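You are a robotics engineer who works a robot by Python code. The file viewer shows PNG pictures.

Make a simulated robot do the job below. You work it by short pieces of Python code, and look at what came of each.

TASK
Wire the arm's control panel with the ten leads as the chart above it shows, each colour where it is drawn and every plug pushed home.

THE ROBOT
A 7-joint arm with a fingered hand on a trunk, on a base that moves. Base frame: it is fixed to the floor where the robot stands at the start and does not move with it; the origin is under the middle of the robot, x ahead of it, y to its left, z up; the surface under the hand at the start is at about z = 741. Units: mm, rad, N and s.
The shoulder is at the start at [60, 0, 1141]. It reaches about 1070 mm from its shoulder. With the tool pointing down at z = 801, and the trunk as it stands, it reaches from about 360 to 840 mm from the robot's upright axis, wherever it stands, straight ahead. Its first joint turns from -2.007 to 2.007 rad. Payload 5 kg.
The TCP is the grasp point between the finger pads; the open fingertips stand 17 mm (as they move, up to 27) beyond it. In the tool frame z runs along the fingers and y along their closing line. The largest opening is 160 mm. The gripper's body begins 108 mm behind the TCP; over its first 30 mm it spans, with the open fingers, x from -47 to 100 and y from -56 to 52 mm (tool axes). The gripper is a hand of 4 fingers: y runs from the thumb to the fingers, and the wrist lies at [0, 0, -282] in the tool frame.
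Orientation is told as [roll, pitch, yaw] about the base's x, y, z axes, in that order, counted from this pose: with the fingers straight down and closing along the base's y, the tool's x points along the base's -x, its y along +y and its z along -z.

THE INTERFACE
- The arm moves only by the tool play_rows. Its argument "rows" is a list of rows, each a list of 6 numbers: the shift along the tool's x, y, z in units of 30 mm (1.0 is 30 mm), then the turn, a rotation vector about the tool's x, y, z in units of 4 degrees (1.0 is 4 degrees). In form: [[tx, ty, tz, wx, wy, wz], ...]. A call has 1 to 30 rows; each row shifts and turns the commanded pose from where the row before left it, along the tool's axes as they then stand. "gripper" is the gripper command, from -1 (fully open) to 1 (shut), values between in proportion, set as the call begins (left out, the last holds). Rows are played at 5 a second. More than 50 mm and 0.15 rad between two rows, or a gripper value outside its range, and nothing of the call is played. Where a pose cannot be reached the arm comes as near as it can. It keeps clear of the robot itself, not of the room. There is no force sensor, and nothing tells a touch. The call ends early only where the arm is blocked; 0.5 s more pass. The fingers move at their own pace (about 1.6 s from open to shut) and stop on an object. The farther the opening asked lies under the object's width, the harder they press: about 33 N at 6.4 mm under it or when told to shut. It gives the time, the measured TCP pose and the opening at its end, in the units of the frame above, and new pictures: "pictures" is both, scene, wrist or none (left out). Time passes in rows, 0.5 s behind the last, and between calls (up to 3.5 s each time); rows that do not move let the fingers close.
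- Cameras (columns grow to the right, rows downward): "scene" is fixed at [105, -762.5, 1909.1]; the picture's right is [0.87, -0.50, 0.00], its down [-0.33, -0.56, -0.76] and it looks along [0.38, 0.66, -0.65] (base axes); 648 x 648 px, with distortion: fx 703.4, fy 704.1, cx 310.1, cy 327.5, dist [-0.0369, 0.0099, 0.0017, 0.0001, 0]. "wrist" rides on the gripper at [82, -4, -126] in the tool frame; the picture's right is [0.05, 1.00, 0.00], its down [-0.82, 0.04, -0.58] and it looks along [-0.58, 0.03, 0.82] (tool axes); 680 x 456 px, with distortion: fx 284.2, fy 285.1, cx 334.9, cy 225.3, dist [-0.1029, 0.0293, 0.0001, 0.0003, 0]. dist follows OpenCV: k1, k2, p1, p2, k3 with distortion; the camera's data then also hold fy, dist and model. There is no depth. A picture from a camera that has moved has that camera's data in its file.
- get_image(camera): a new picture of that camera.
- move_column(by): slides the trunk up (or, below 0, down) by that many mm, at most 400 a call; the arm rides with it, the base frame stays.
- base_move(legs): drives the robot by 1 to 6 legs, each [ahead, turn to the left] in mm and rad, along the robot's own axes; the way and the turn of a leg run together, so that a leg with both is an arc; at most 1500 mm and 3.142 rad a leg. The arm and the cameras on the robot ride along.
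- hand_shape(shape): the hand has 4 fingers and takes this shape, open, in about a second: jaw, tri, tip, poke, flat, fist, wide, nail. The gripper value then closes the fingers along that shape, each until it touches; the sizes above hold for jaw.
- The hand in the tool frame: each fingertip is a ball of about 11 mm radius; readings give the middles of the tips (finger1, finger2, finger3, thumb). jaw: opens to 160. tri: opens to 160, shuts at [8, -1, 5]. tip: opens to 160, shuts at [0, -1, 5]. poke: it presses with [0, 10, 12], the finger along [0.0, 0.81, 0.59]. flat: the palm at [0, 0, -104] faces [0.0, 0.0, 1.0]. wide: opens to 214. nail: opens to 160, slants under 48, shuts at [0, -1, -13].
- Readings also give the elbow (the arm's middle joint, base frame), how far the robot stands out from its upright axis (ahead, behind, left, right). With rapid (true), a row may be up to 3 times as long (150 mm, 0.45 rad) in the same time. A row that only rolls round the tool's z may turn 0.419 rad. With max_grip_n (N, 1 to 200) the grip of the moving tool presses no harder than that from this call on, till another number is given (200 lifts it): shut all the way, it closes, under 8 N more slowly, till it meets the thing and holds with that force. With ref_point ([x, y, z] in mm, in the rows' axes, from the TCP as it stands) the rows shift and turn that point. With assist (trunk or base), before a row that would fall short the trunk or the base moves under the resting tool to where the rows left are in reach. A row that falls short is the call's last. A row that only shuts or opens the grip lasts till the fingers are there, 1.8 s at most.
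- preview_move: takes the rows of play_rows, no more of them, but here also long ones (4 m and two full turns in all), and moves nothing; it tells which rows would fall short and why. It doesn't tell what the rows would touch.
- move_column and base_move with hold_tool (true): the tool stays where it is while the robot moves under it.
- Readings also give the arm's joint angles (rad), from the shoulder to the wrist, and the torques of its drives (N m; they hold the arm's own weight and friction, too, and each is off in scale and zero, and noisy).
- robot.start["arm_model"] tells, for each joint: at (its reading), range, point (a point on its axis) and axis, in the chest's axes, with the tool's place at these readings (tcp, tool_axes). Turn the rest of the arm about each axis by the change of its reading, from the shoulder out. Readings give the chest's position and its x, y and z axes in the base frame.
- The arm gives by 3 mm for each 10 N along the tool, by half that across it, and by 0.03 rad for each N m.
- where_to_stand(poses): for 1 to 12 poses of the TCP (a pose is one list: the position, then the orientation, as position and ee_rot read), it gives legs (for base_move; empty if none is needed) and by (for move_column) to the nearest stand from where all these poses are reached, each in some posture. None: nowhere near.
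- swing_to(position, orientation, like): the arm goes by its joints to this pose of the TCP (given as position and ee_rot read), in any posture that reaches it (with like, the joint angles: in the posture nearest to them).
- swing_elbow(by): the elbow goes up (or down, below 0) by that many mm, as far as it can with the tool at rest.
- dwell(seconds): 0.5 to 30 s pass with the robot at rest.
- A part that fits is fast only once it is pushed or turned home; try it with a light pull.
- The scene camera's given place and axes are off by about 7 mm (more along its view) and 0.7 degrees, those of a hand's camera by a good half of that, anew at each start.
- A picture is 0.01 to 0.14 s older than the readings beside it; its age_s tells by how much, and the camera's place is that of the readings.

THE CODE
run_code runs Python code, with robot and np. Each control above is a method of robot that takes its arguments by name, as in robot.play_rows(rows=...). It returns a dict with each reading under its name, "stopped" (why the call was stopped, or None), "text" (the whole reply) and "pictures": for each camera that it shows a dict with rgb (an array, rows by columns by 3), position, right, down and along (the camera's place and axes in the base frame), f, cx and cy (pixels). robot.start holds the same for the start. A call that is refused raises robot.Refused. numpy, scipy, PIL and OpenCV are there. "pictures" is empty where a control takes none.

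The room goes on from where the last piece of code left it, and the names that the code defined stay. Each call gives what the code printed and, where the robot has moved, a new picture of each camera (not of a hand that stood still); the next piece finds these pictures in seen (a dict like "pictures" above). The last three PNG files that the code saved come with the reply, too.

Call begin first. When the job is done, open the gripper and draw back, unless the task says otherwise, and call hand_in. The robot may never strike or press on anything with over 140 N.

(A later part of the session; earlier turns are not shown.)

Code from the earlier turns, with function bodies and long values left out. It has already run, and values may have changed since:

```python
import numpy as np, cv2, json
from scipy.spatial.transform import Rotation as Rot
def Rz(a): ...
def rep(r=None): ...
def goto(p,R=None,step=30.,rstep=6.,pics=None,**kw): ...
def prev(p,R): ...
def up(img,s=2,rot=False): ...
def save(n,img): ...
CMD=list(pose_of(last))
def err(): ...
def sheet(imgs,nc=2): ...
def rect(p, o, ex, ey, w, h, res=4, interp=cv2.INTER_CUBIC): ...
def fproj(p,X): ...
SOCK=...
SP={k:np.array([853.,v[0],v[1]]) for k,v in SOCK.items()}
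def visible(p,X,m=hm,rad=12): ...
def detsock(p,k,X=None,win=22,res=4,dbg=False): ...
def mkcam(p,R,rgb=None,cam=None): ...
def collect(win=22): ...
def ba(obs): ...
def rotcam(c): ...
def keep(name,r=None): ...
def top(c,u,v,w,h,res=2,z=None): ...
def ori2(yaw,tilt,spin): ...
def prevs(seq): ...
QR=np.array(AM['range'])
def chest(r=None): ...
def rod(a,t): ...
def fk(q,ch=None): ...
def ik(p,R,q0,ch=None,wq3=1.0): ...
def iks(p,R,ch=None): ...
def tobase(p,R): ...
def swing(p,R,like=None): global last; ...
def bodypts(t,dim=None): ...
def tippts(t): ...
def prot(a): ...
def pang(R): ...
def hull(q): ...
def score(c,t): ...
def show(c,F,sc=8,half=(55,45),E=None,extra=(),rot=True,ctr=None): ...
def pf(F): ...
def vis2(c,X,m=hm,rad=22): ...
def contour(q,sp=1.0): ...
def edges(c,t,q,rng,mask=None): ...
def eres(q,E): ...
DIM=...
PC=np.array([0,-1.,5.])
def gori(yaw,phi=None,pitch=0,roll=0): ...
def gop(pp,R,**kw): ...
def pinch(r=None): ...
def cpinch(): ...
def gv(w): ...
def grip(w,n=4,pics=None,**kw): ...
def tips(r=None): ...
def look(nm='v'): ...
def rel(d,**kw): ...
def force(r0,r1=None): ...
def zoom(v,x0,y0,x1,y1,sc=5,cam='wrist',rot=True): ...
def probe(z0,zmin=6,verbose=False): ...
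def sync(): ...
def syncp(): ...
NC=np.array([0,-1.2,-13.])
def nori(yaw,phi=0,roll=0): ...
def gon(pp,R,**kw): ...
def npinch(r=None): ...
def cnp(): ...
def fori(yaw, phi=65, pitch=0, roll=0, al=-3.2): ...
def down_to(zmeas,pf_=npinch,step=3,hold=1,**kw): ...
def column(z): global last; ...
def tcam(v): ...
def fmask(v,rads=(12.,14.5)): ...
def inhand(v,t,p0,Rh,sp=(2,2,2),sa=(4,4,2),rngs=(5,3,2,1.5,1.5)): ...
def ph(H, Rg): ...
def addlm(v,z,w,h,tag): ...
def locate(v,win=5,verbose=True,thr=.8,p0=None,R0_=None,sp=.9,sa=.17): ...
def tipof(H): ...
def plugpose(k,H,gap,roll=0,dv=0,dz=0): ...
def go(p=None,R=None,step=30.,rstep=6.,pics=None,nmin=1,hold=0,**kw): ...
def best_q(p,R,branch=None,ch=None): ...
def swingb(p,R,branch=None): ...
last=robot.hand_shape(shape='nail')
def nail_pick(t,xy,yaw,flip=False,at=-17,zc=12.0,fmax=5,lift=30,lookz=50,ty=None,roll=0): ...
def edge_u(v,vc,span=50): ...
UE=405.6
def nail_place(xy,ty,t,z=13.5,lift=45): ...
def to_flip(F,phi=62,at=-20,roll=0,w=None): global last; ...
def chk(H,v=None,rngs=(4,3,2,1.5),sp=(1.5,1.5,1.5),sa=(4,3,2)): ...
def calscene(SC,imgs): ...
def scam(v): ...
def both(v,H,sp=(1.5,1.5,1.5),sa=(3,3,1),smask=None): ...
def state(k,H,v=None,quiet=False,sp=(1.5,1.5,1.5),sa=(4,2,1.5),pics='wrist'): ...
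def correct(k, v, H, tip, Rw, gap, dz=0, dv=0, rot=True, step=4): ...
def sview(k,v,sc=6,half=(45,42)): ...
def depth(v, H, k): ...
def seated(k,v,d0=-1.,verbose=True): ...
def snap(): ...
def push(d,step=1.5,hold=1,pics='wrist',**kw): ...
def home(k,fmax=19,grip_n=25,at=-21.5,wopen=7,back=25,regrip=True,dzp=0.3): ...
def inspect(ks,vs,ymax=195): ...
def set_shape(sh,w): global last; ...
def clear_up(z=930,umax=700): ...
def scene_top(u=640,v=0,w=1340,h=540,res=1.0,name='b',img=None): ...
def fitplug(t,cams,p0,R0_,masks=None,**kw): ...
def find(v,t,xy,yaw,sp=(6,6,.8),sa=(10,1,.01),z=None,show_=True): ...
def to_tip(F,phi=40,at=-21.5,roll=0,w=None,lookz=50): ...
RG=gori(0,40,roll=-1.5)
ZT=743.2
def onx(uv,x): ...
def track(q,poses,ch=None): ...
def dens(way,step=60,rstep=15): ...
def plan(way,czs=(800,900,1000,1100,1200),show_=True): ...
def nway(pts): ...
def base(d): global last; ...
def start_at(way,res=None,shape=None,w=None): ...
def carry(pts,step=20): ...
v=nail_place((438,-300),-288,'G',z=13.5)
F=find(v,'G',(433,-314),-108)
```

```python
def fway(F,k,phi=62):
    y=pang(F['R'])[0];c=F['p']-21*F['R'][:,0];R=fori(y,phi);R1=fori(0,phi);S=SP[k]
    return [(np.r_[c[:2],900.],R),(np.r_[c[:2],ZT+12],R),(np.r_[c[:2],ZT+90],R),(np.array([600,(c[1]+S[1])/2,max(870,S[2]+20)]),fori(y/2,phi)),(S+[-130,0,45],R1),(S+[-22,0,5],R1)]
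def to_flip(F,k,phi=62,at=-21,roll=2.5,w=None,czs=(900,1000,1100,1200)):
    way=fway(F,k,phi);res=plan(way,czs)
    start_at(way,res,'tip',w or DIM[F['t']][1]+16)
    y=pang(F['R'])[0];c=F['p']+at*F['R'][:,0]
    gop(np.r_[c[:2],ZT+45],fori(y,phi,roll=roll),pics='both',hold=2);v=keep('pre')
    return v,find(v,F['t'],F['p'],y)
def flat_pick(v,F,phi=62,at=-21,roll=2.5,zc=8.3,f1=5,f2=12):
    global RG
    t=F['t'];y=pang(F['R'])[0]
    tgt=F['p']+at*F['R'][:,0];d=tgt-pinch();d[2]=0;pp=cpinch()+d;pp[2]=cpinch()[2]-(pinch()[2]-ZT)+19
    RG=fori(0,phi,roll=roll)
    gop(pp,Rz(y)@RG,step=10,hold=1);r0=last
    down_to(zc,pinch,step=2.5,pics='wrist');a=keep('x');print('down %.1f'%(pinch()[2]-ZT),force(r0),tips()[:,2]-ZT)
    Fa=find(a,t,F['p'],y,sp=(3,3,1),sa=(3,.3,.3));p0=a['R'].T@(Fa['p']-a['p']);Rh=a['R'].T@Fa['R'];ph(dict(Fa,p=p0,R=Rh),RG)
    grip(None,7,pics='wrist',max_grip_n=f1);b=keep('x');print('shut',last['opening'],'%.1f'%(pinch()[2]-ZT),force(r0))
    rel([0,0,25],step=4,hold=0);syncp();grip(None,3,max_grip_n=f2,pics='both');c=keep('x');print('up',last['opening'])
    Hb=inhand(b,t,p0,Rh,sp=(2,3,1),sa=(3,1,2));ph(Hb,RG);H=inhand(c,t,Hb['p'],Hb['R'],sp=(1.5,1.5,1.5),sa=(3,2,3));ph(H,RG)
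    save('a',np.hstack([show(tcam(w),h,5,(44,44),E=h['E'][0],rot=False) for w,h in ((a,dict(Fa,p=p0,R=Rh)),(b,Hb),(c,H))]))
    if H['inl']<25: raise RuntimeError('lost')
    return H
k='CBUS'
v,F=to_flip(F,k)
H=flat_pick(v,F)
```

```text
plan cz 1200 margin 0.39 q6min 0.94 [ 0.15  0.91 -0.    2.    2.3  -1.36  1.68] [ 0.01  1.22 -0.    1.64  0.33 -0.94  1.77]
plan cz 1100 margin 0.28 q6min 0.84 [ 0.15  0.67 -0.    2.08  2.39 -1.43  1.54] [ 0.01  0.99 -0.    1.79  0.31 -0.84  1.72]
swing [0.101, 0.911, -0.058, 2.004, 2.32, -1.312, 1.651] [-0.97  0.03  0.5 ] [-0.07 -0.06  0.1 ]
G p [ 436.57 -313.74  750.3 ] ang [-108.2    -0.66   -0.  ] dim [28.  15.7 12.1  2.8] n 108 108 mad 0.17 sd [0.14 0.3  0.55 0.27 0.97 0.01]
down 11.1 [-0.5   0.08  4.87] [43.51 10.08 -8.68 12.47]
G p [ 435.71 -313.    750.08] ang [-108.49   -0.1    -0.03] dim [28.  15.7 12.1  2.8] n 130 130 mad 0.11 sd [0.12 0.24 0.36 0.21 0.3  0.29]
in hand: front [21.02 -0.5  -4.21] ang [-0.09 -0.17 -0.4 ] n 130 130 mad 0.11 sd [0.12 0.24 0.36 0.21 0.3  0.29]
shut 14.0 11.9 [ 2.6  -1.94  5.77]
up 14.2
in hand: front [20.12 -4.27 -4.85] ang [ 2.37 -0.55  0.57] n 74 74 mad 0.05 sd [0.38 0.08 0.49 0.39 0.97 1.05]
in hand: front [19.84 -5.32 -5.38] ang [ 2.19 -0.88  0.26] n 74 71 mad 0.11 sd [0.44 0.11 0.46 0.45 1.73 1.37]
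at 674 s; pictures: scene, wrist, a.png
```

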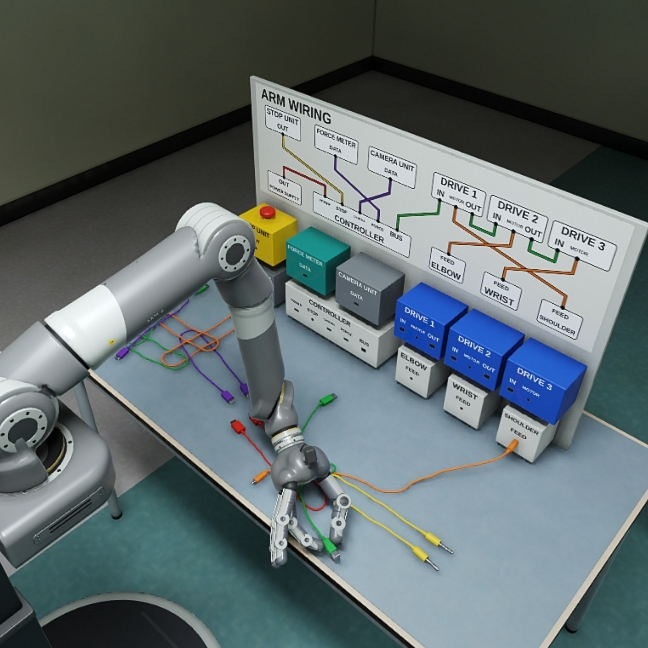

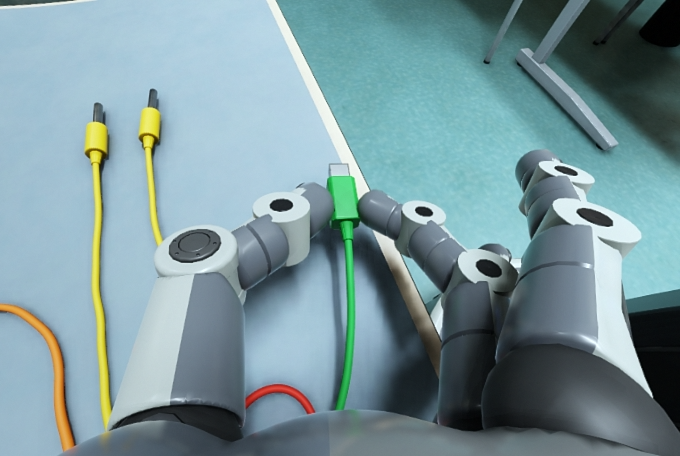

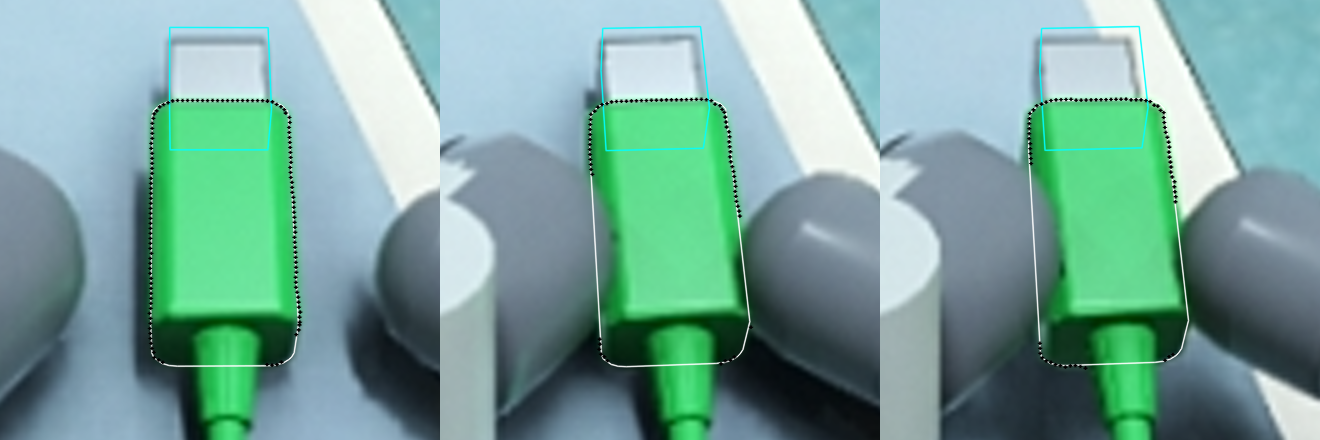

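```python
def bring(k,H,roll=0,via=None,gap=25):
    p1,R1=plugpose(k,H,gap,roll);S=SP[k]
    syncp();rel([0,0,60],step=12)
    c=cpinch();y=pang(CMD[1]@RG.T)[0];y=y-360 if y>90 else y
    Rm=Rz(y/2)@RG
    way=via if via is not None else [(np.array([600,(c[1]+S[1])/2,max(870,S[2]+20)])-Rm@PC,Rm)]
    way=way+[(p1+[-90,0,40],R1),(p1+[-25,0,5],R1)]
    for p,R in way:
        go(p,R,step=16,rstep=4)
        if last['opening']<2.5: raise RuntimeError('lost')
    print('q',last['joint angles'],'chest',last['chest position'][2])
    go(p1,R1,step=8,hold=1)
def lineup(k,H,gaps=(8,4,2),dz=0,dv=0,roll=None):
    ims=[]
    for gap in gaps:
        v,H1,tip,Rw=state(k,H);ims.append(sview(k,v,5))
        if H1['inl']<25 or v['ln']<3: save('a',sheet(ims));raise RuntimeError('poor view')
        H=H1 if gap==gaps[0] else H
        correct(k,v,H1,tip,Rw,gap,dz=dz,dv=dv,rot=gap>5)
    v,H1,tip,Rw=state(k,H);ims.append(sview(k,v,5));save('a',np.hstack([ims[0],ims[-2],ims[-1]]))
    return v,H1,tip,Rw
bring(k,H)
v,H1,tip,Rw=lineup(k,H)
```

```text
q [-0.061, 1.166, -0.059, 1.864, 0.421, -1.148, 1.946] chest 1200.2
tip [-26.22  -0.81  -0.41] ang [-0.04  0.04  0.5 ] | hand [20.36 -5.49 -5.92] [ 1.89 -1.12  0.68] inl 77 marks 15 open 13.4
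tip [-8.62 -0.74  0.18] ang [-0.52 -0.17  0.3 ] | hand [20.3  -5.49 -5.82] [ 1.85 -1.04  0.89] inl 77 marks 12 open 13.5
tip [-3.38  0.34 -0.26] ang [-0.4  -0.4   0.27] | hand [20.32 -5.46 -5.9 ] [ 1.99 -1.25  0.85] inl 77 marks 11 open 13.5
tip [-1.75  0.3   0.46] ang [-0.32 -0.23  0.27] | hand [20.45 -5.47 -6.04] [ 2.08 -1.08  0.85] inl 77 marks 11 open 13.5
at 688 s; pictures: scene, wrist, a.png
```

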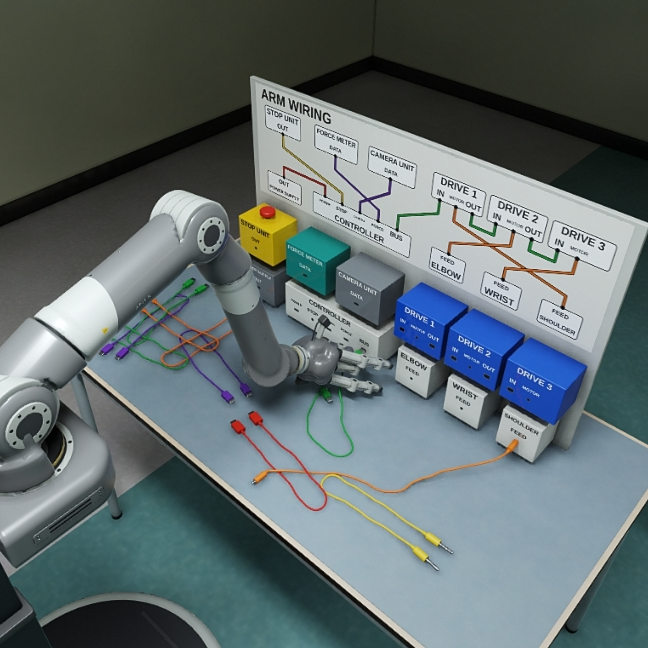

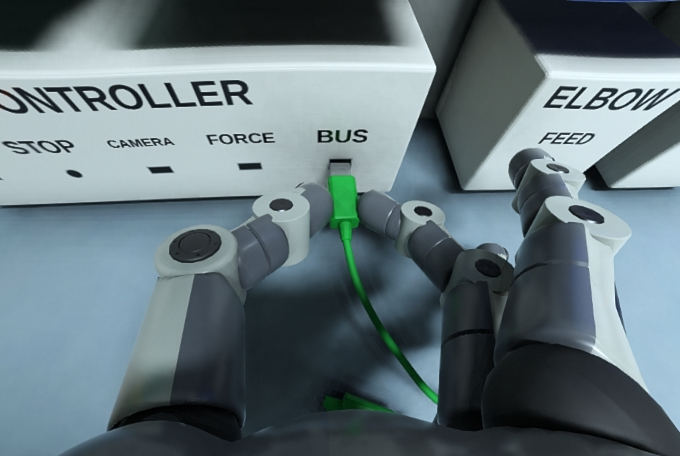

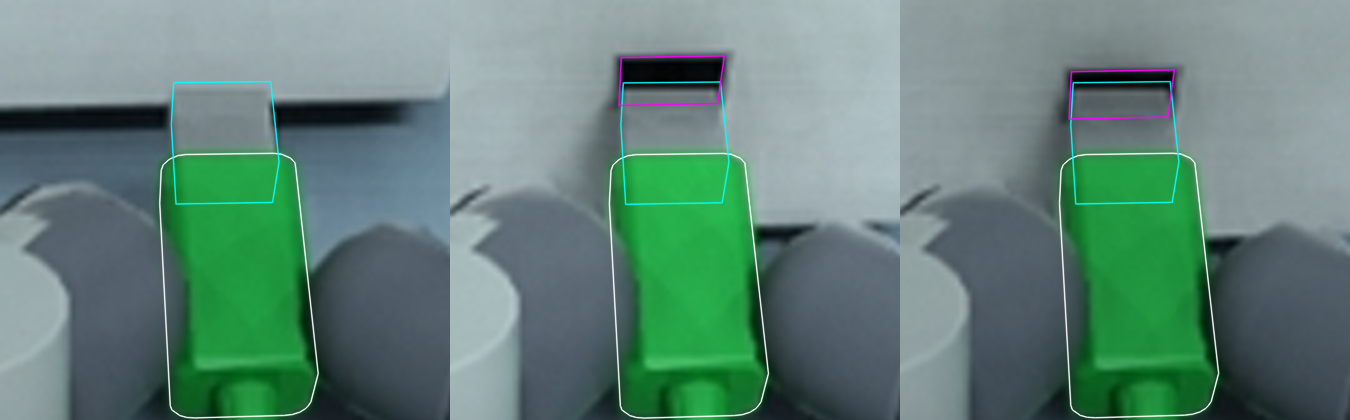

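```python
H=H1;r0=last;ims=[]
d=np.array([1.8,-tip[1]*.7,-tip[2]*.7])
for i in range(7):
    v=push(d,hold=0);f=force(r0);print('F',f,end=' ');v,H1,tip,Rw=state(k,H,v);ims.append(sview(k,v,5,(40,42)));d=np.array([1.8,0,0])
    if f[0]<-8: break
save('a',sheet(ims[1:],3))
```

```text
F [-1.3   0.29  0.83] tip [0.14 0.13 0.11] ang [-0.3  -0.06  0.31] | hand [20.44 -5.45 -6.03] [ 2.09 -0.89  0.88] inl 77 marks 11 open 13.5
F [-1.05 -0.06  0.16] tip [ 0.93 -0.26  0.78] ang [-0.39  0.73 -0.83] | hand [20.17 -5.46 -5.19] [ 2.04 -0.02 -0.22] inl 82 marks 10 open 13.5
F [-3.29  0.4   1.05] tip [ 2.34 -0.46  0.3 ] ang [-0.98  0.66 -0.19] | hand [20.08 -5.78 -5.75] [ 1.45 -0.14  0.41] inl 76 marks 10 open 13.4
F [-3.05  0.13 -0.11] tip [ 3.05 -0.5   0.28] ang [-1.42  0.33  0.09] | hand [19.74 -5.95 -5.94] [ 0.99 -0.45  0.68] inl 69 marks 10 open 12.7
F [-3.87  0.21  1.1 ] tip [ 4.98 -0.42  0.23] ang [-1.4   0.23  0.1 ] | hand [19.81 -5.98 -6.09] [ 1.05 -0.54  0.69] inl 69 marks 10 open 12.7
F [-5.74  0.56  1.14] tip [ 6.09 -0.41  0.36] ang [-1.19  0.12  0.26] | hand [19.54 -5.92 -6.02] [ 1.26 -0.6   0.82] inl 69 marks 10 open 12.7
F [-6.64  1.1   1.12] tip [ 6.62 -0.44  0.4 ] ang [-0.96  0.28  0.36] | hand [19.46 -5.88 -5.91] [ 1.52 -0.41  0.93] inl 69 marks 10 open 12.7
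at 692 s; pictures: scene, wrist, a.png
```

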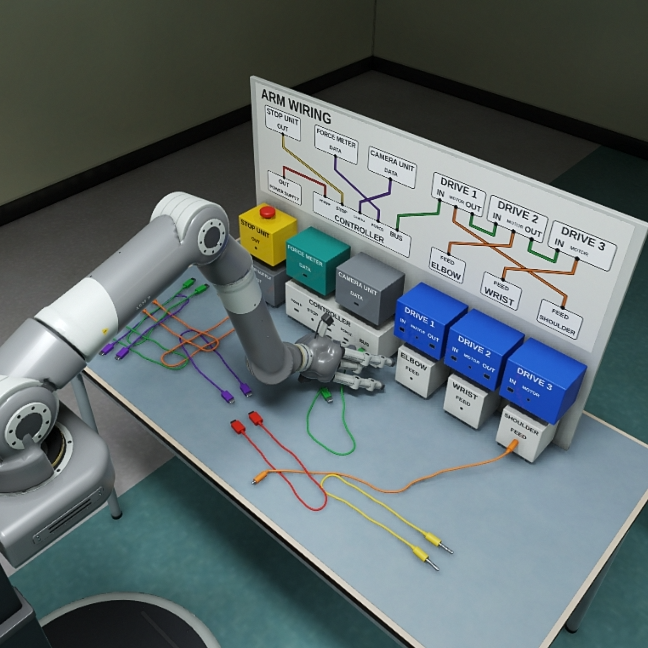

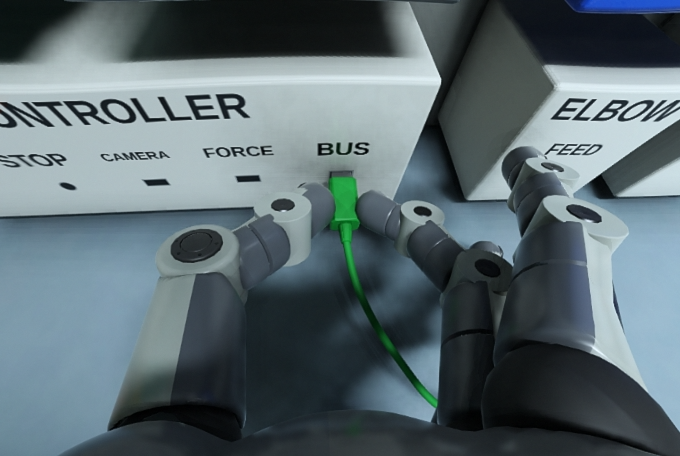

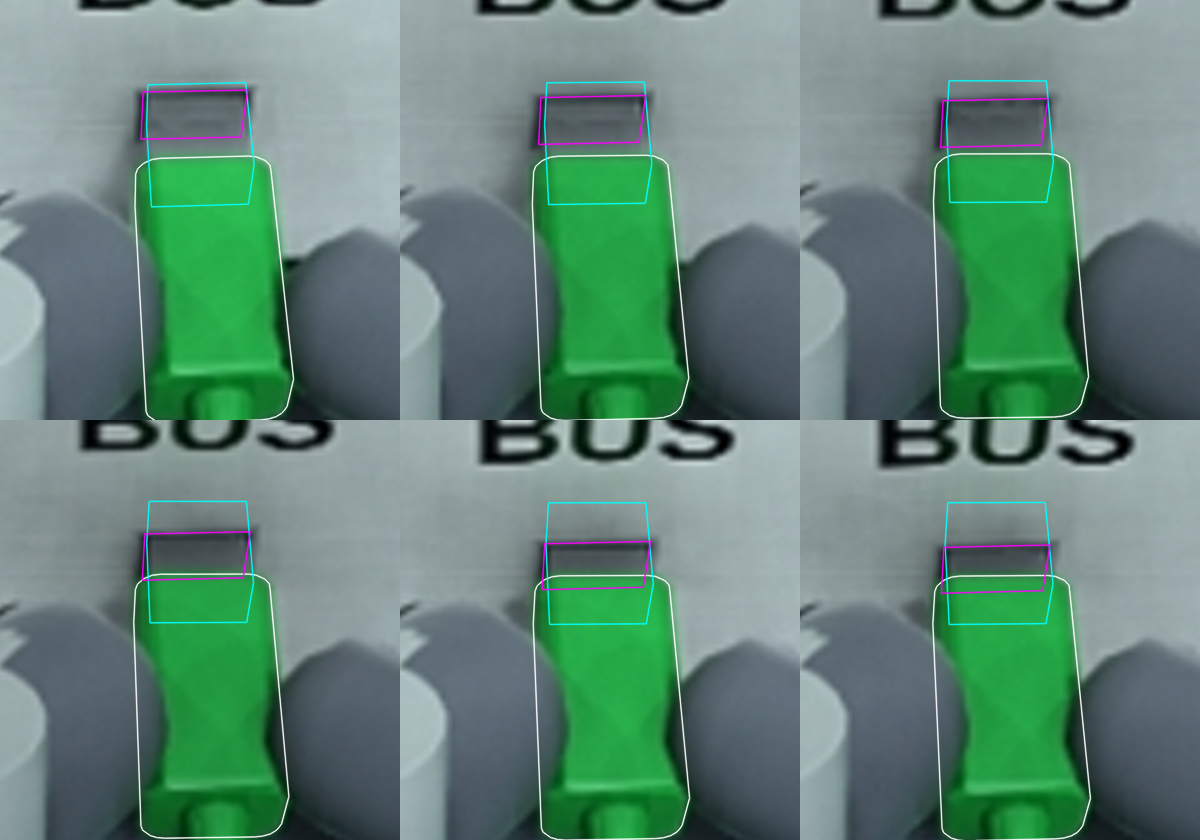

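```python
def home(k,d0=-2.,f0=0,fmax=21,grip_n=25,at=-21.5,wopen=7,back=28,regrip=True,dzp=0.3):
    t=SOCK[k][2];W=DIM[t][1]
    if f0>2: push(-(f0-1)/1.5,step=3,pics=None)
    if regrip:
        grip(W+wopen,4,max_grip_n=200);v=snap();F=seated(k,v,d0=d0);d0=(F['p']-SP[k])[0]
        pw=v['lp']+v['lR']@PC-SP[k]
        rel(np.array([at+d0,0,dzp])-pw,step=3,hold=1)
    r0=last
    grip(None,6,max_grip_n=grip_n)
    hist=[];s_=d0
    for d in (8,)+(4,)*int(max(0,-d0)/4+1)+(3,)*6:
        v=push(d,step=2.);f=force(r0);F=seated(k,v,d0=min(s_+.5,-.5),verbose=False);s_=(F['p']-SP[k])[0];pw=v['lp']+v['lR']@PC-SP[k]
        hist.append((f[0],s_,pw[0]))
        if f[0]<-fmax and len(hist)>1 and abs(hist[-1][1]-hist[-2][1])<.25: break
        if f[0]<-fmax-9: break
    print('push (F,seat,pinch)',np.round(hist,1).tolist(),'ang',pang(F['R']))
    push(-(-f[0]-5)/1.5,step=3,pics=None);print('eased',force(r0))
    grip(W+wopen,4,max_grip_n=200,pics=None)
    push(-5,step=3,pics=None);v=snap();F=seated(k,v);im=sview(k,v,5)
    push(-back,step=5,pics=None);syncp()
    return im
save('a',home(k,d0=-5,f0=6.6))
```

```text
CBUS seat [-5.19  0.2  -0.01] ang [-3.26  0.9  -0.61] inl 121 marks 11 | pinch [-24.93   6.53   5.94]
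push (F,seat,pinch) [[-9.6, -4.6, -24.2], [-10.6, 0.1, -19.7], [-16.6, 0.2, -19.0], [-20.5, 0.2, -18.6], [-24.6, 0.2, -18.1]] ang [ 0.64  0.46 -0.17]
eased [-6.71  1.92  1.44]
CBUS seat [ 0.49 -0.33  0.14] ang [-0.05  0.72  0.3 ] inl 143 marks 11 | pinch [-22.18   0.18  -0.09]
at 710 s; pictures: scene, wrist, a.png
```

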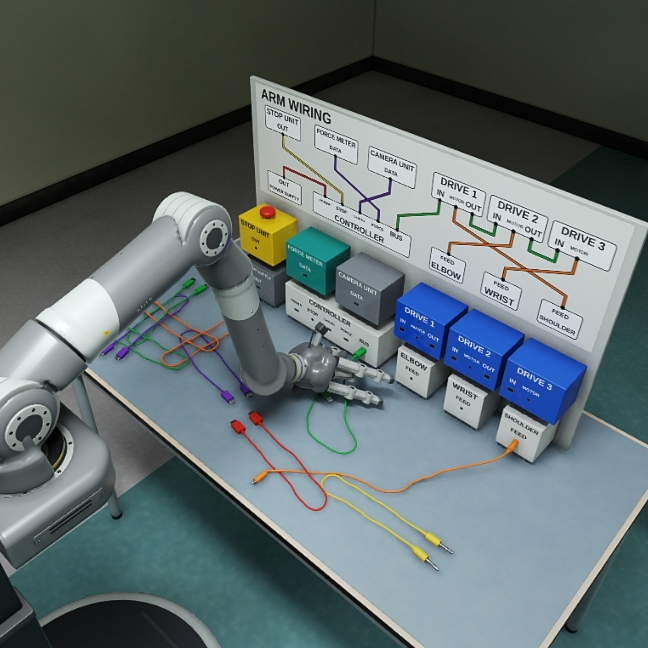

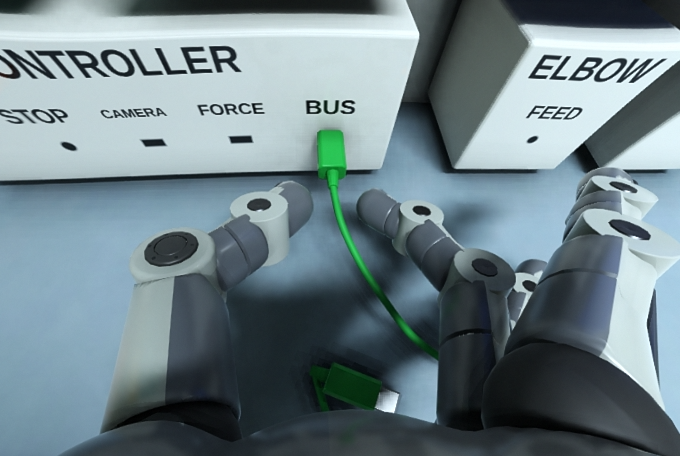

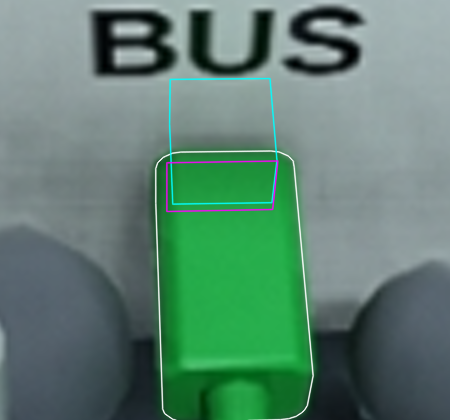

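```python
rel([-20,0,50],step=10);clear_up(950,640)
base(110)
for nm,xy,fl,end in [('near',(636,548),-180,-108),('near',(636,548),-180,-288),('far',(678,555),0,-108)]:
    print(nm,end);plan(nway([(xy[0]-30,xy[1]-30,160,90+fl),(xy[0],xy[1],13,90+fl),(600,350,300,(90+fl)*.7+end*.3),(560,200,590,(90+fl)*.5+end*.5),(620,-250,560,end),(424,-480,13,end)]),czs=(1000,1100,1200))
```

```text
base [ 131.43    0.89 1200.2 ] [126.0, 40.4, 0.301] None
near -108
plan cz 1000 margin 0.36 q6min 0.82 [-0.88  0.7  -0.    1.22 -0.42  1.45  0.48] [ 1.13  0.6  -0.    1.84 -0.22  0.82 -1.02]
plan cz 1100 margin 0.24 q6min 0.61 [-0.88  0.8  -0.    1.31 -0.33  1.21  0.56] [ 1.13  0.79 -0.    1.82 -0.16  0.61 -0.96]
near -288
plan cz 1000 margin 0.35 q6min 0.82 [-0.88  0.7  -0.    1.22 -0.42  1.45  0.48] [ 1.13  0.59 -0.    1.84 -0.22  0.82  2.12]
plan cz 1100 margin 0.24 q6min 0.61 [-0.88  0.8  -0.    1.31 -0.33  1.21  0.56] [ 1.13  0.79 -0.    1.83 -0.16  0.61  2.18]
far -108
plan cz 1000 margin 0.26 q6min 0.82 [-0.84  0.8   0.    1.05 -0.45  1.54 -2.74] [ 1.13  0.6  -0.    1.84 -0.22  0.82 -1.02]
plan cz 1100 margin 0.24 q6min 0.61 [-0.84  0.89  0.    1.15 -0.36  1.3  -2.65] [ 1.13  0.79 -0.    1.82 -0.16  0.61 -0.96]
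at 714 s; pictures: scene, wrist
```

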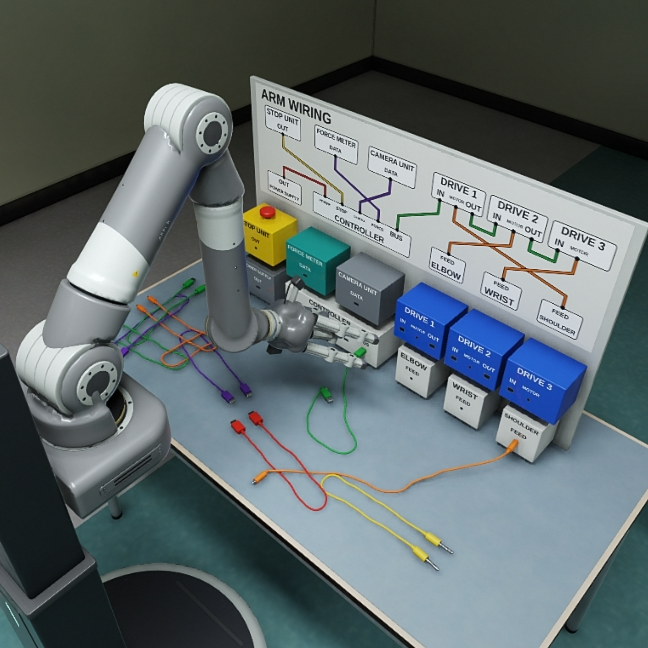

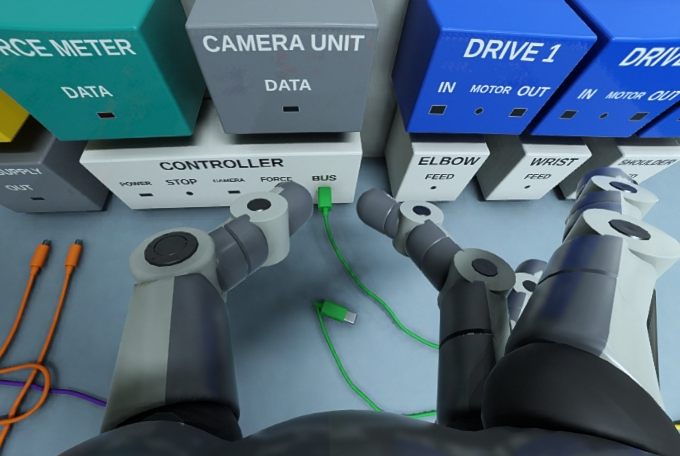

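```python
rel([-90,0,30])
way=nway([(606,480,200,-90),(636,548,13,-90),(600,350,300,-95),(560,200,590,-100),(620,-250,560,-108),(424,-480,13,-108)])
start_at(way,plan(way,(1000,)),shape='nail',w=24)
F=nail_pick('O',(636.7,560),90,flip=True,at=-15,fmax=7)
carry([(636,545,45,-90),(640,500,160,-90),(640,460,300,-90)],step=15)
v=look();scene_top(640,330,640,540,1.8,img=v['scene']['rgb']);
```

```text
Traceback (most recent call last):
  File "code69", line 2, in <module>
    rel([-90,0,30])
    ~~~^^^^^^^^^^^^
  File "code20", line 2, in rel
    def rel(d,**kw): return go(CMD[0]+np.array(d,float),**kw)
                            ~~^^^^^^^^^^^^^^^^^^^^^^^^^^^^^^^
  File "code40", line 9, in go
    sync();raise RuntimeError('move fell short %s %s %s | %s'%(e[0],e[1],r['joint angles'],r['text'][:200]))
           ^^^^^^^^^^^^^^^^^^^^^^^^^^^^^^^^^^^^^^^^^^^^^^^^^^^^^^^^^^^^^^^^^^^^^^^^^^^^^^^^^^^^^^^^^^^^^^^^^
RuntimeError: move fell short [ 59.71  -1.51 -21.6 ] [ 0.05 -0.01  0.1 ] [-0.063, 0.654, -0.058, 2.56, 0.476, -1.374, 2.016] | clock: 715.2
position: [693.2, 191.2, 959.5]
ee_rot: [-0.019, 1.096, -2.953]
opening: 21.3
shape: tip
fingertips: [[29.0, 125.2, -15.6], [0.0, 21.6, 6.2], [-29.6, 120.9, -10.3], [0.0, -23.7, 5.2]]
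joi
at 715 s; pictures: scene, wrist
```

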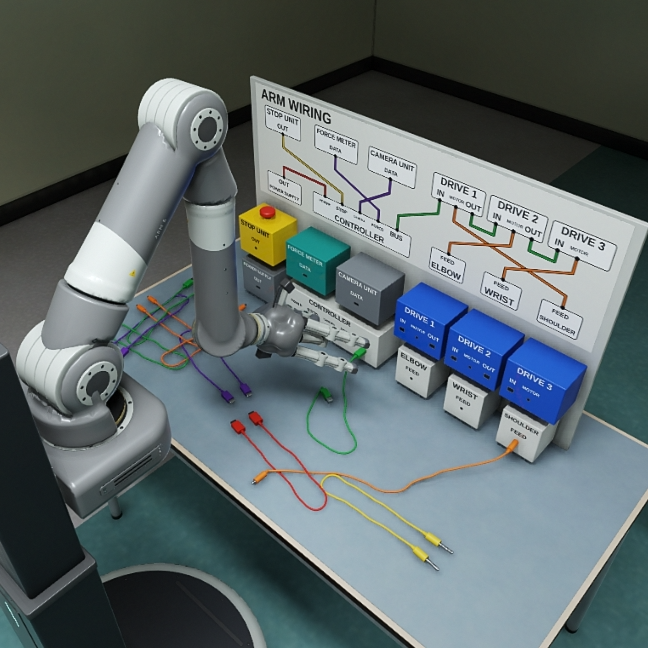

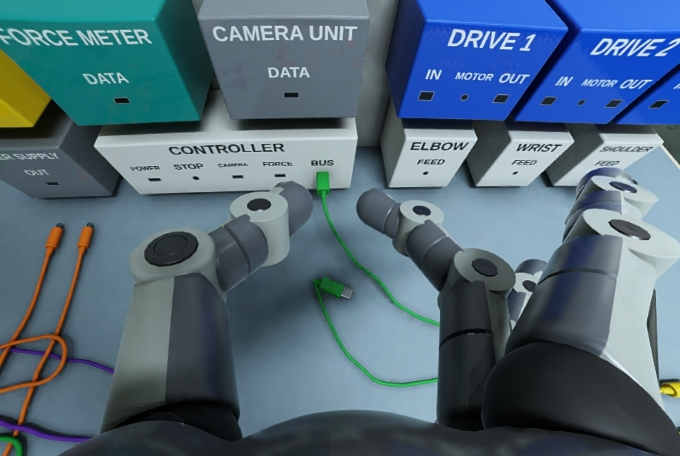

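```python
HP=np.array([[x,y,z] for x in(-45,45) for y,z in((135,0),(-100,10),(0,20),(60,-130),(-60,-130))]+[[100,0,-110],[100,0,-145]])
def swing_clear(q0,q1):
    um=-1e9;zm=1e9
    for s_ in np.linspace(0,1,25):
        p,R,pts,J=fk(np.array(q0)*(1-s_)+np.array(q1)*s_);P=p+HP@R.T
        P=np.vstack([P,pts[3:]+[65,0,0],pts[3:]-[0,0,65]])
        lim=np.where(P[:,2]<1020,874,np.where(P[:,2]<1330,965,2000));um=max(um,(P[:,0]-lim).max())
        m=P[:,0]>380
        if m.any(): zm=min(zm,P[m,2].min()-ZT)
    return -um,zm
_swing=swing
def swing(p,R,like=None):
    c=swing_clear(last['joint angles'],like)
    if c[0]<35 or c[1]<45: raise RuntimeError('swing too close %s'%(c,))
    return _swing(p,R,like)
def start_at(way,res=None,shape=None,w=None):
    res=res or plan(way)
    if not res or res[0][3]<.03: raise RuntimeError('no plan')
    r=res[0]
    if CMD[0][2]<900: rel([0,0,900-CMD[0][2]])
    if shape: set_shape(shape,w)
    column(r[1])
    swing(way[0][0],way[0][1],r[2]);print('swing',last['joint angles'],*err())
go([660,280,1000],fori(0,45));print(last['joint angles'])
way=nway([(606,480,200,-90),(636,548,13,-90),(600,350,300,-95),(560,200,590,-100),(620,-250,560,-108),(424,-480,13,-108)])
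start_at(way,plan(way,(1000,)),shape='nail',w=24)
F=nail_pick('O',(636.7,560),90,flip=True,at=-15,fmax=7)
carry([(636,545,45,-90),(640,500,160,-90),(640,460,300,-90)],step=15)
v=look();scene_top(640,330,640,540,1.8,img=v['scene']['rgb']);
```

```text
Traceback (most recent call last):
  File "code70", line 25, in <module>
    go([660,280,1000],fori(0,45));print(last['joint angles'])
    ~~^^^^^^^^^^^^^^^^^^^^^^^^^^^
  File "code40", line 9, in go
    sync();raise RuntimeError('move fell short %s %s %s | %s'%(e[0],e[1],r['joint angles'],r['text'][:200]))
           ^^^^^^^^^^^^^^^^^^^^^^^^^^^^^^^^^^^^^^^^^^^^^^^^^^^^^^^^^^^^^^^^^^^^^^^^^^^^^^^^^^^^^^^^^^^^^^^^^
RuntimeError: move fell short [  58.91 -284.35  -39.6 ] [  1.71 -17.2   -2.17] [-0.084, 0.641, -0.047, 2.56, 0.499, -1.342, 1.997] | clock: 715.8
position: [690.2, 201.2, 960.4]
ee_rot: [-0.019, 1.084, -2.951]
opening: 21.3
shape: tip
fingertips: [[29.0, 125.2, -15.6], [0.0, 21.6, 6.2], [-29.6, 120.9, -10.3], [0.0, -23.7, 5.2]]
joi
at 716 s; pictures: scene, wrist
```

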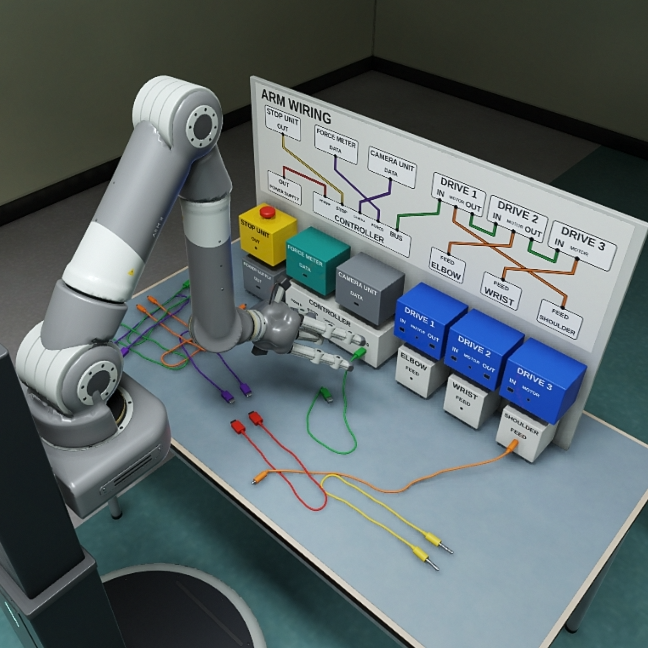

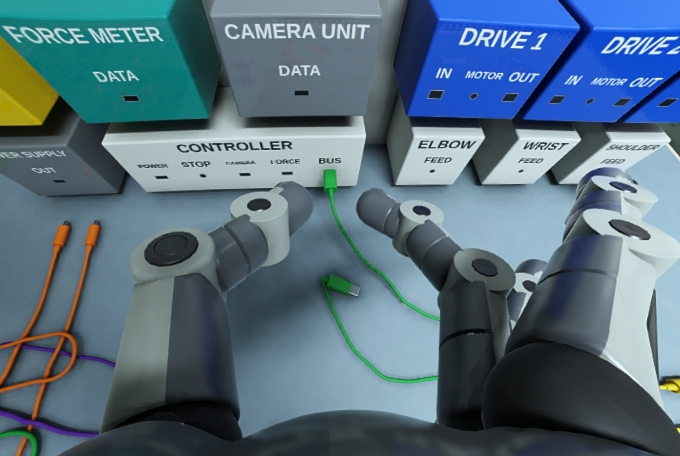

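```python
go([725,280,955]);print(*err(),last['joint angles'])
go([660,300,1000],fori(0,50));print(last['joint angles'])
way=nway([(606,480,200,-90),(636,548,13,-90),(600,350,300,-95),(560,200,590,-100),(620,-250,560,-108),(424,-480,13,-108)])
start_at(way,plan(way,(1000,)),shape='nail',w=24)
F=nail_pick('O',(636.7,560),90,flip=True,at=-15,fmax=7)
carry([(636,545,45,-90),(640,500,160,-90),(640,460,300,-90)],step=15)
v=look();scene_top(640,330,640,540,1.8,img=v['scene']['rgb']);
```

```text
[ 1.33 -0.43  0.1 ] [-0.15  0.13 -0.3 ] [-0.593, 0.745, 0.218, 2.187, 1.325, -1.253, 1.625]
[-0.588, 0.501, 0.325, 2.26, 1.569, -0.986, 1.211]
plan cz 1000 margin 0.35 q6min 0.82 [-0.84  0.59 -0.    1.31 -0.43  1.48  0.43] [ 1.13  0.6  -0.    1.84 -0.21  0.82 -1.02]
plan cz 1000 margin -0.73 q6min 0.82 [-0.84  0.59 -0.    1.31 -2.71 -1.48 -1.86] [ 1.13  0.6  -0.    1.84 -2.93 -0.82 -3.73]
swing [-0.843, 0.588, -0.002, 1.309, -0.422, 1.473, 0.424] [ 0.4  -0.49 -0.1 ] [0.23 0.06 0.06]
O p [636.62 556.47 749.44] ang [84.98 -0.94 -0.  ] dim [27.9 12.  12.   0.7] n 102 99 mad 0.18 sd [0.07 0.33 0.59 0.27 0.86 0.01]
down 15.7 [0.28 1.07 3.11]
shut 3.7
up 3.4
carried [-0.803, 0.586, -0.033, 1.054, -0.552, 1.812, 0.222] 3.2
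at 747 s; pictures: scene, wrist, a.png, b.png
```

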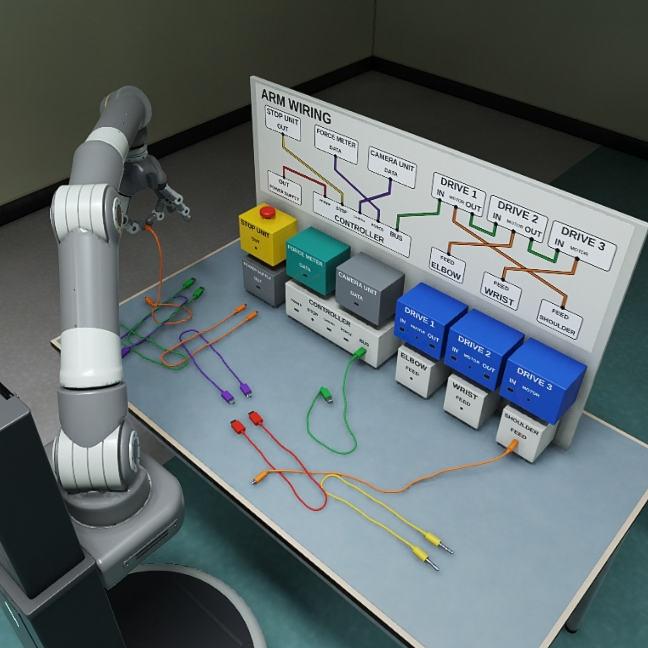

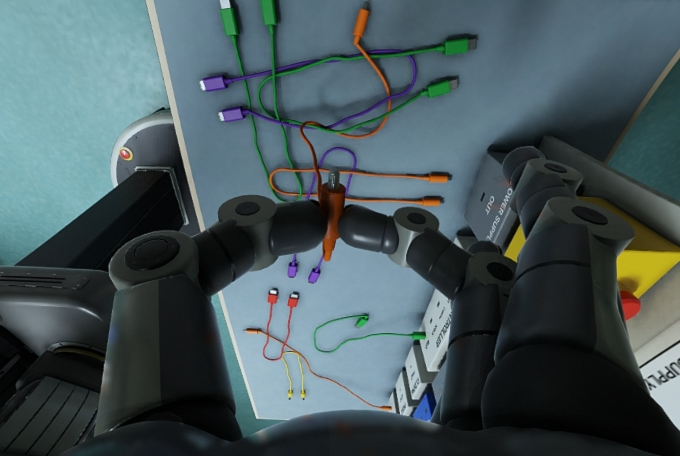

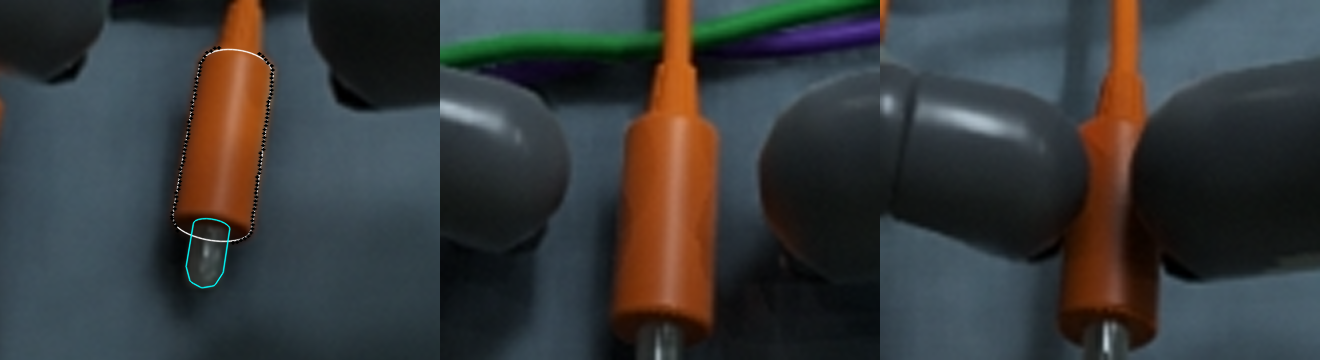

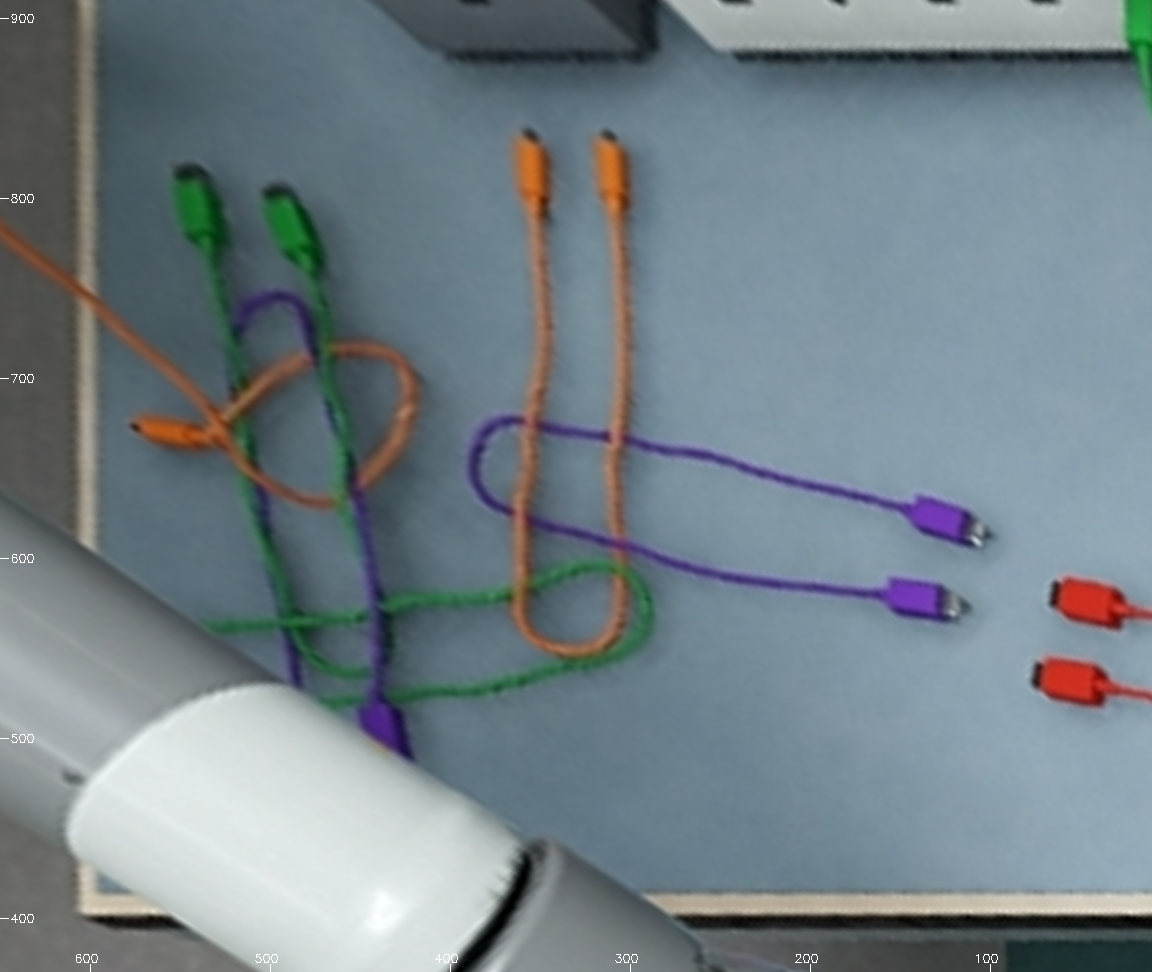

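```python
carry([(640,460,300,-90),(620,500,380,-90),(590,470,480,-90)],step=12);v=look();a=zoom(v,60,150,330,420,3,'scene')
carry([(590,470,480,-90),(570,400,590,-90)],step=12);v=look();save('a',np.hstack([a,zoom(v,60,100,330,370,3,'scene')]))
```

```text
Traceback (most recent call last):
  File "code72", line 2, in <module>
    carry([(640,460,300,-90),(620,500,380,-90),(590,470,480,-90)],step=12);v=look();a=zoom(v,60,150,330,420,3,'scene')
    ~~~~~^^^^^^^^^^^^^^^^^^^^^^^^^^^^^^^^^^^^^^^^^^^^^^^^^^^^^^^^^^^^^^^^^
  File "code63", line 11, in carry
    for p,R in nway(pts)[1:]: go(p,R,step=step)
                              ~~^^^^^^^^^^^^^^^
  File "code40", line 9, in go
    sync();raise RuntimeError('move fell short %s %s %s | %s'%(e[0],e[1],r['joint angles'],r['text'][:200]))
           ^^^^^^^^^^^^^^^^^^^^^^^^^^^^^^^^^^^^^^^^^^^^^^^^^^^^^^^^^^^^^^^^^^^^^^^^^^^^^^^^^^^^^^^^^^^^^^^^^
RuntimeError: move fell short [  2.04   2.31 -10.2 ] [-0.06 -0.23  0.01] [-0.86, 0.74, -0.031, 0.333, -1.293, 2.88, -0.454] | clock: 751.8
position: [433.6, 622.1, 1200.0]
ee_rot: [0.004, -0.001, -1.281]
opening: 3.2
shape: nail
fingertips: [[30.1, 95.0, 4.4], [-0.2, 10.8, -11.7], [-30.4, 95.1, 4.6], [0.1, -16.2, -14.4]]
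joi
at 752 s; pictures: scene, wrist
```

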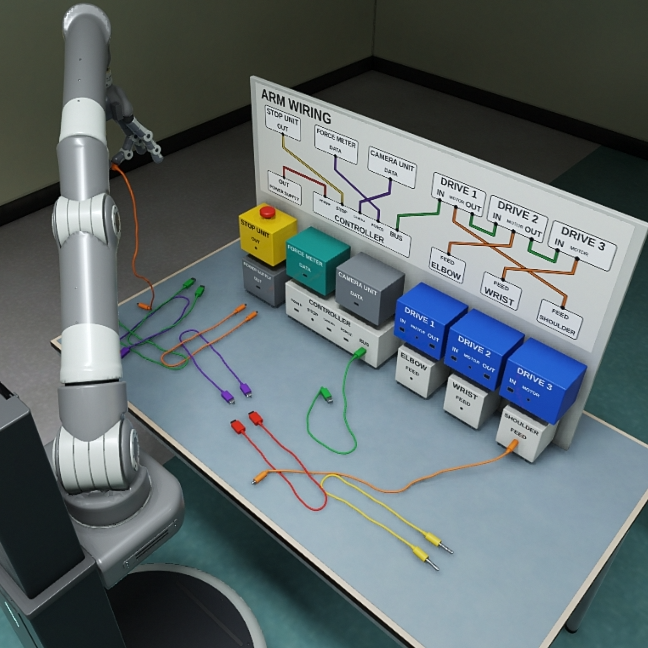

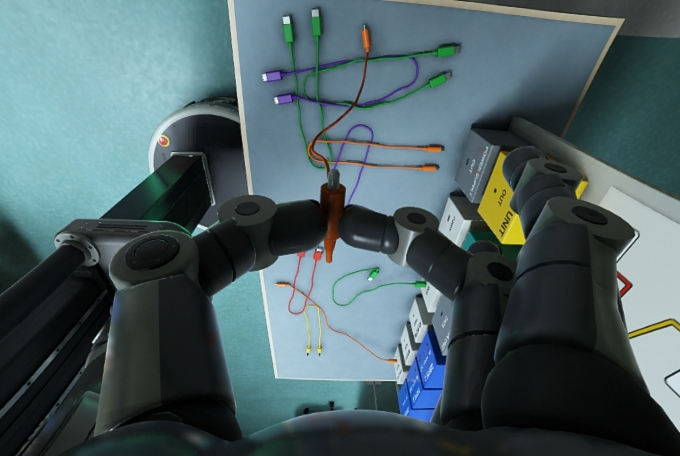

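```python
go([570,400,1190]);last=robot.move_column(by=150);sync();CMD[1]=nori(-90);rep()
carry([(570,400,610,-90),(560,150,610,-95),(680,-130,610,-100)],step=20)
last=robot.dwell(seconds=3);v=look()
carry([(680,-130,610,-100),(715,-160,570,-100),(700,-185,510,-100),(470,-360,190,-108),(430,-465,45,-108)],step=14)
v=nail_place((UE+18,-485),-108,'O')
F=find(v,'O',(UE+13,-501),-110)
```

```text
t=760 p [ 570.83  400.63 1338.4 ] yaw -90.0 tilt 0.1 roll 0.2 open 3.2 stop None q [-0.7, 0.361, 0.155, 0.998, -0.853, 2.232, 0.051]
carried [0.01, 0.234, -0.354, 1.189, -0.654, 2.142, -0.902] 3.1
carried [0.866, 0.85, -0.297, 1.847, 0.325, 0.602, -1.314] 3.1
O p [ 414.76 -497.88  747.96] ang [-111.23   -0.25    0.  ] dim [27.9 12.  12.   0.7] n 110 93 mad 0.16 sd [0.13 0.31 0.59 0.28 0.95 0.01]
at 790 s; pictures: scene, wrist
```

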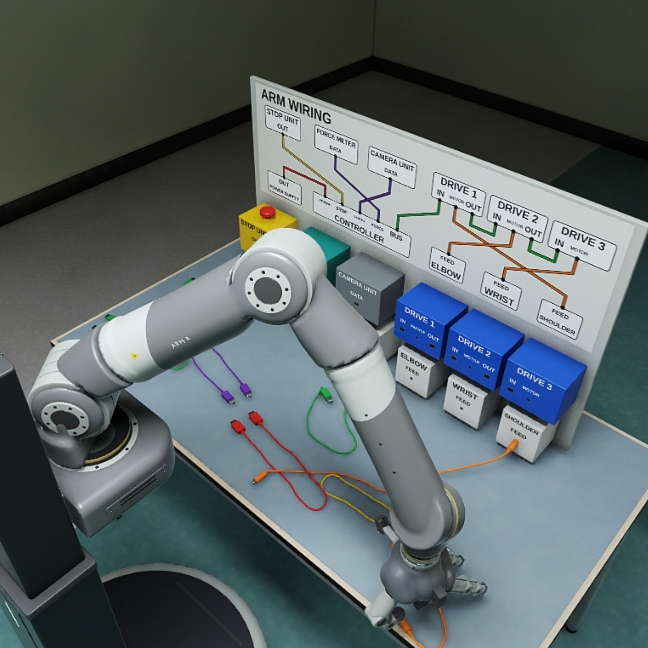

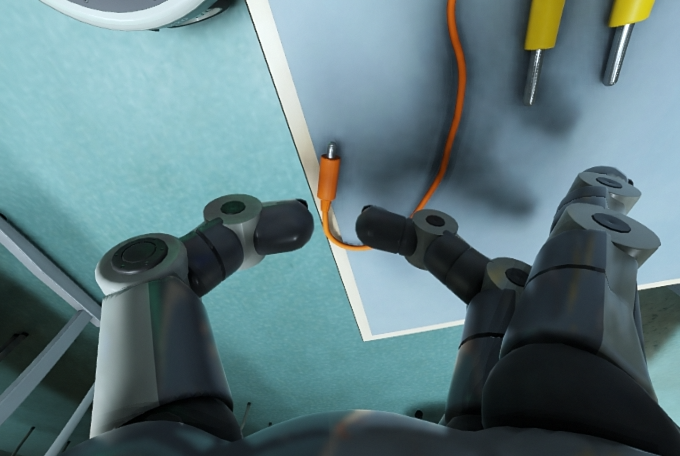

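```python
F=find(v,'O',(426,-470),71)
rel([0,0,60]);go(CMD[0],nori(-200));go(CMD[0],nori(-288));print(last['joint angles'])
F=nail_pick('O',F['p'],pang(F['R'])[0],at=-15,fmax=7)
carry([(422,-485,45,-288),(450,-430,130,-200),(455,-400,140,-108),(430,-470,45,-108)],step=14)
v=nail_place((UE+18,-490),-108,'O')
F=find(v,'O',(UE+13,-505),-110)
```

```text
O p [ 425.3  -470.63  748.89] ang [68.8  -0.08 -0.  ] dim [27.9 12.  12.   0.7] n 101 101 mad 0.14 sd [0.11 0.27 0.59 0.27 0.85 0.01]
[0.339, 1.1, -1.117, 1.824, 0.826, 1.246, 1.178]
O p [ 425.79 -470.45  748.6 ] ang [68.87 -0.18  0.  ] dim [27.9 12.  12.   0.7] n 107 106 mad 0.07 sd [0.13 0.33 0.52 0.27 0.92 0.01]
down 11.9 [ 0.18 -0.3  -2.02]
shut 7.4
up 7.4
carried [0.838, 0.862, -0.346, 1.822, 0.354, 0.646, -1.358] 7.4
O p [ 418.53 -511.04  749.38] ang [-77.25  -0.12  -0.  ] dim [27.9 12.  12.   0.7] n 51 36 mad 0.38 sd [0.2  0.58 0.75 0.62 0.99 0.01]
at 824 s; pictures: scene, wrist, a.png
```

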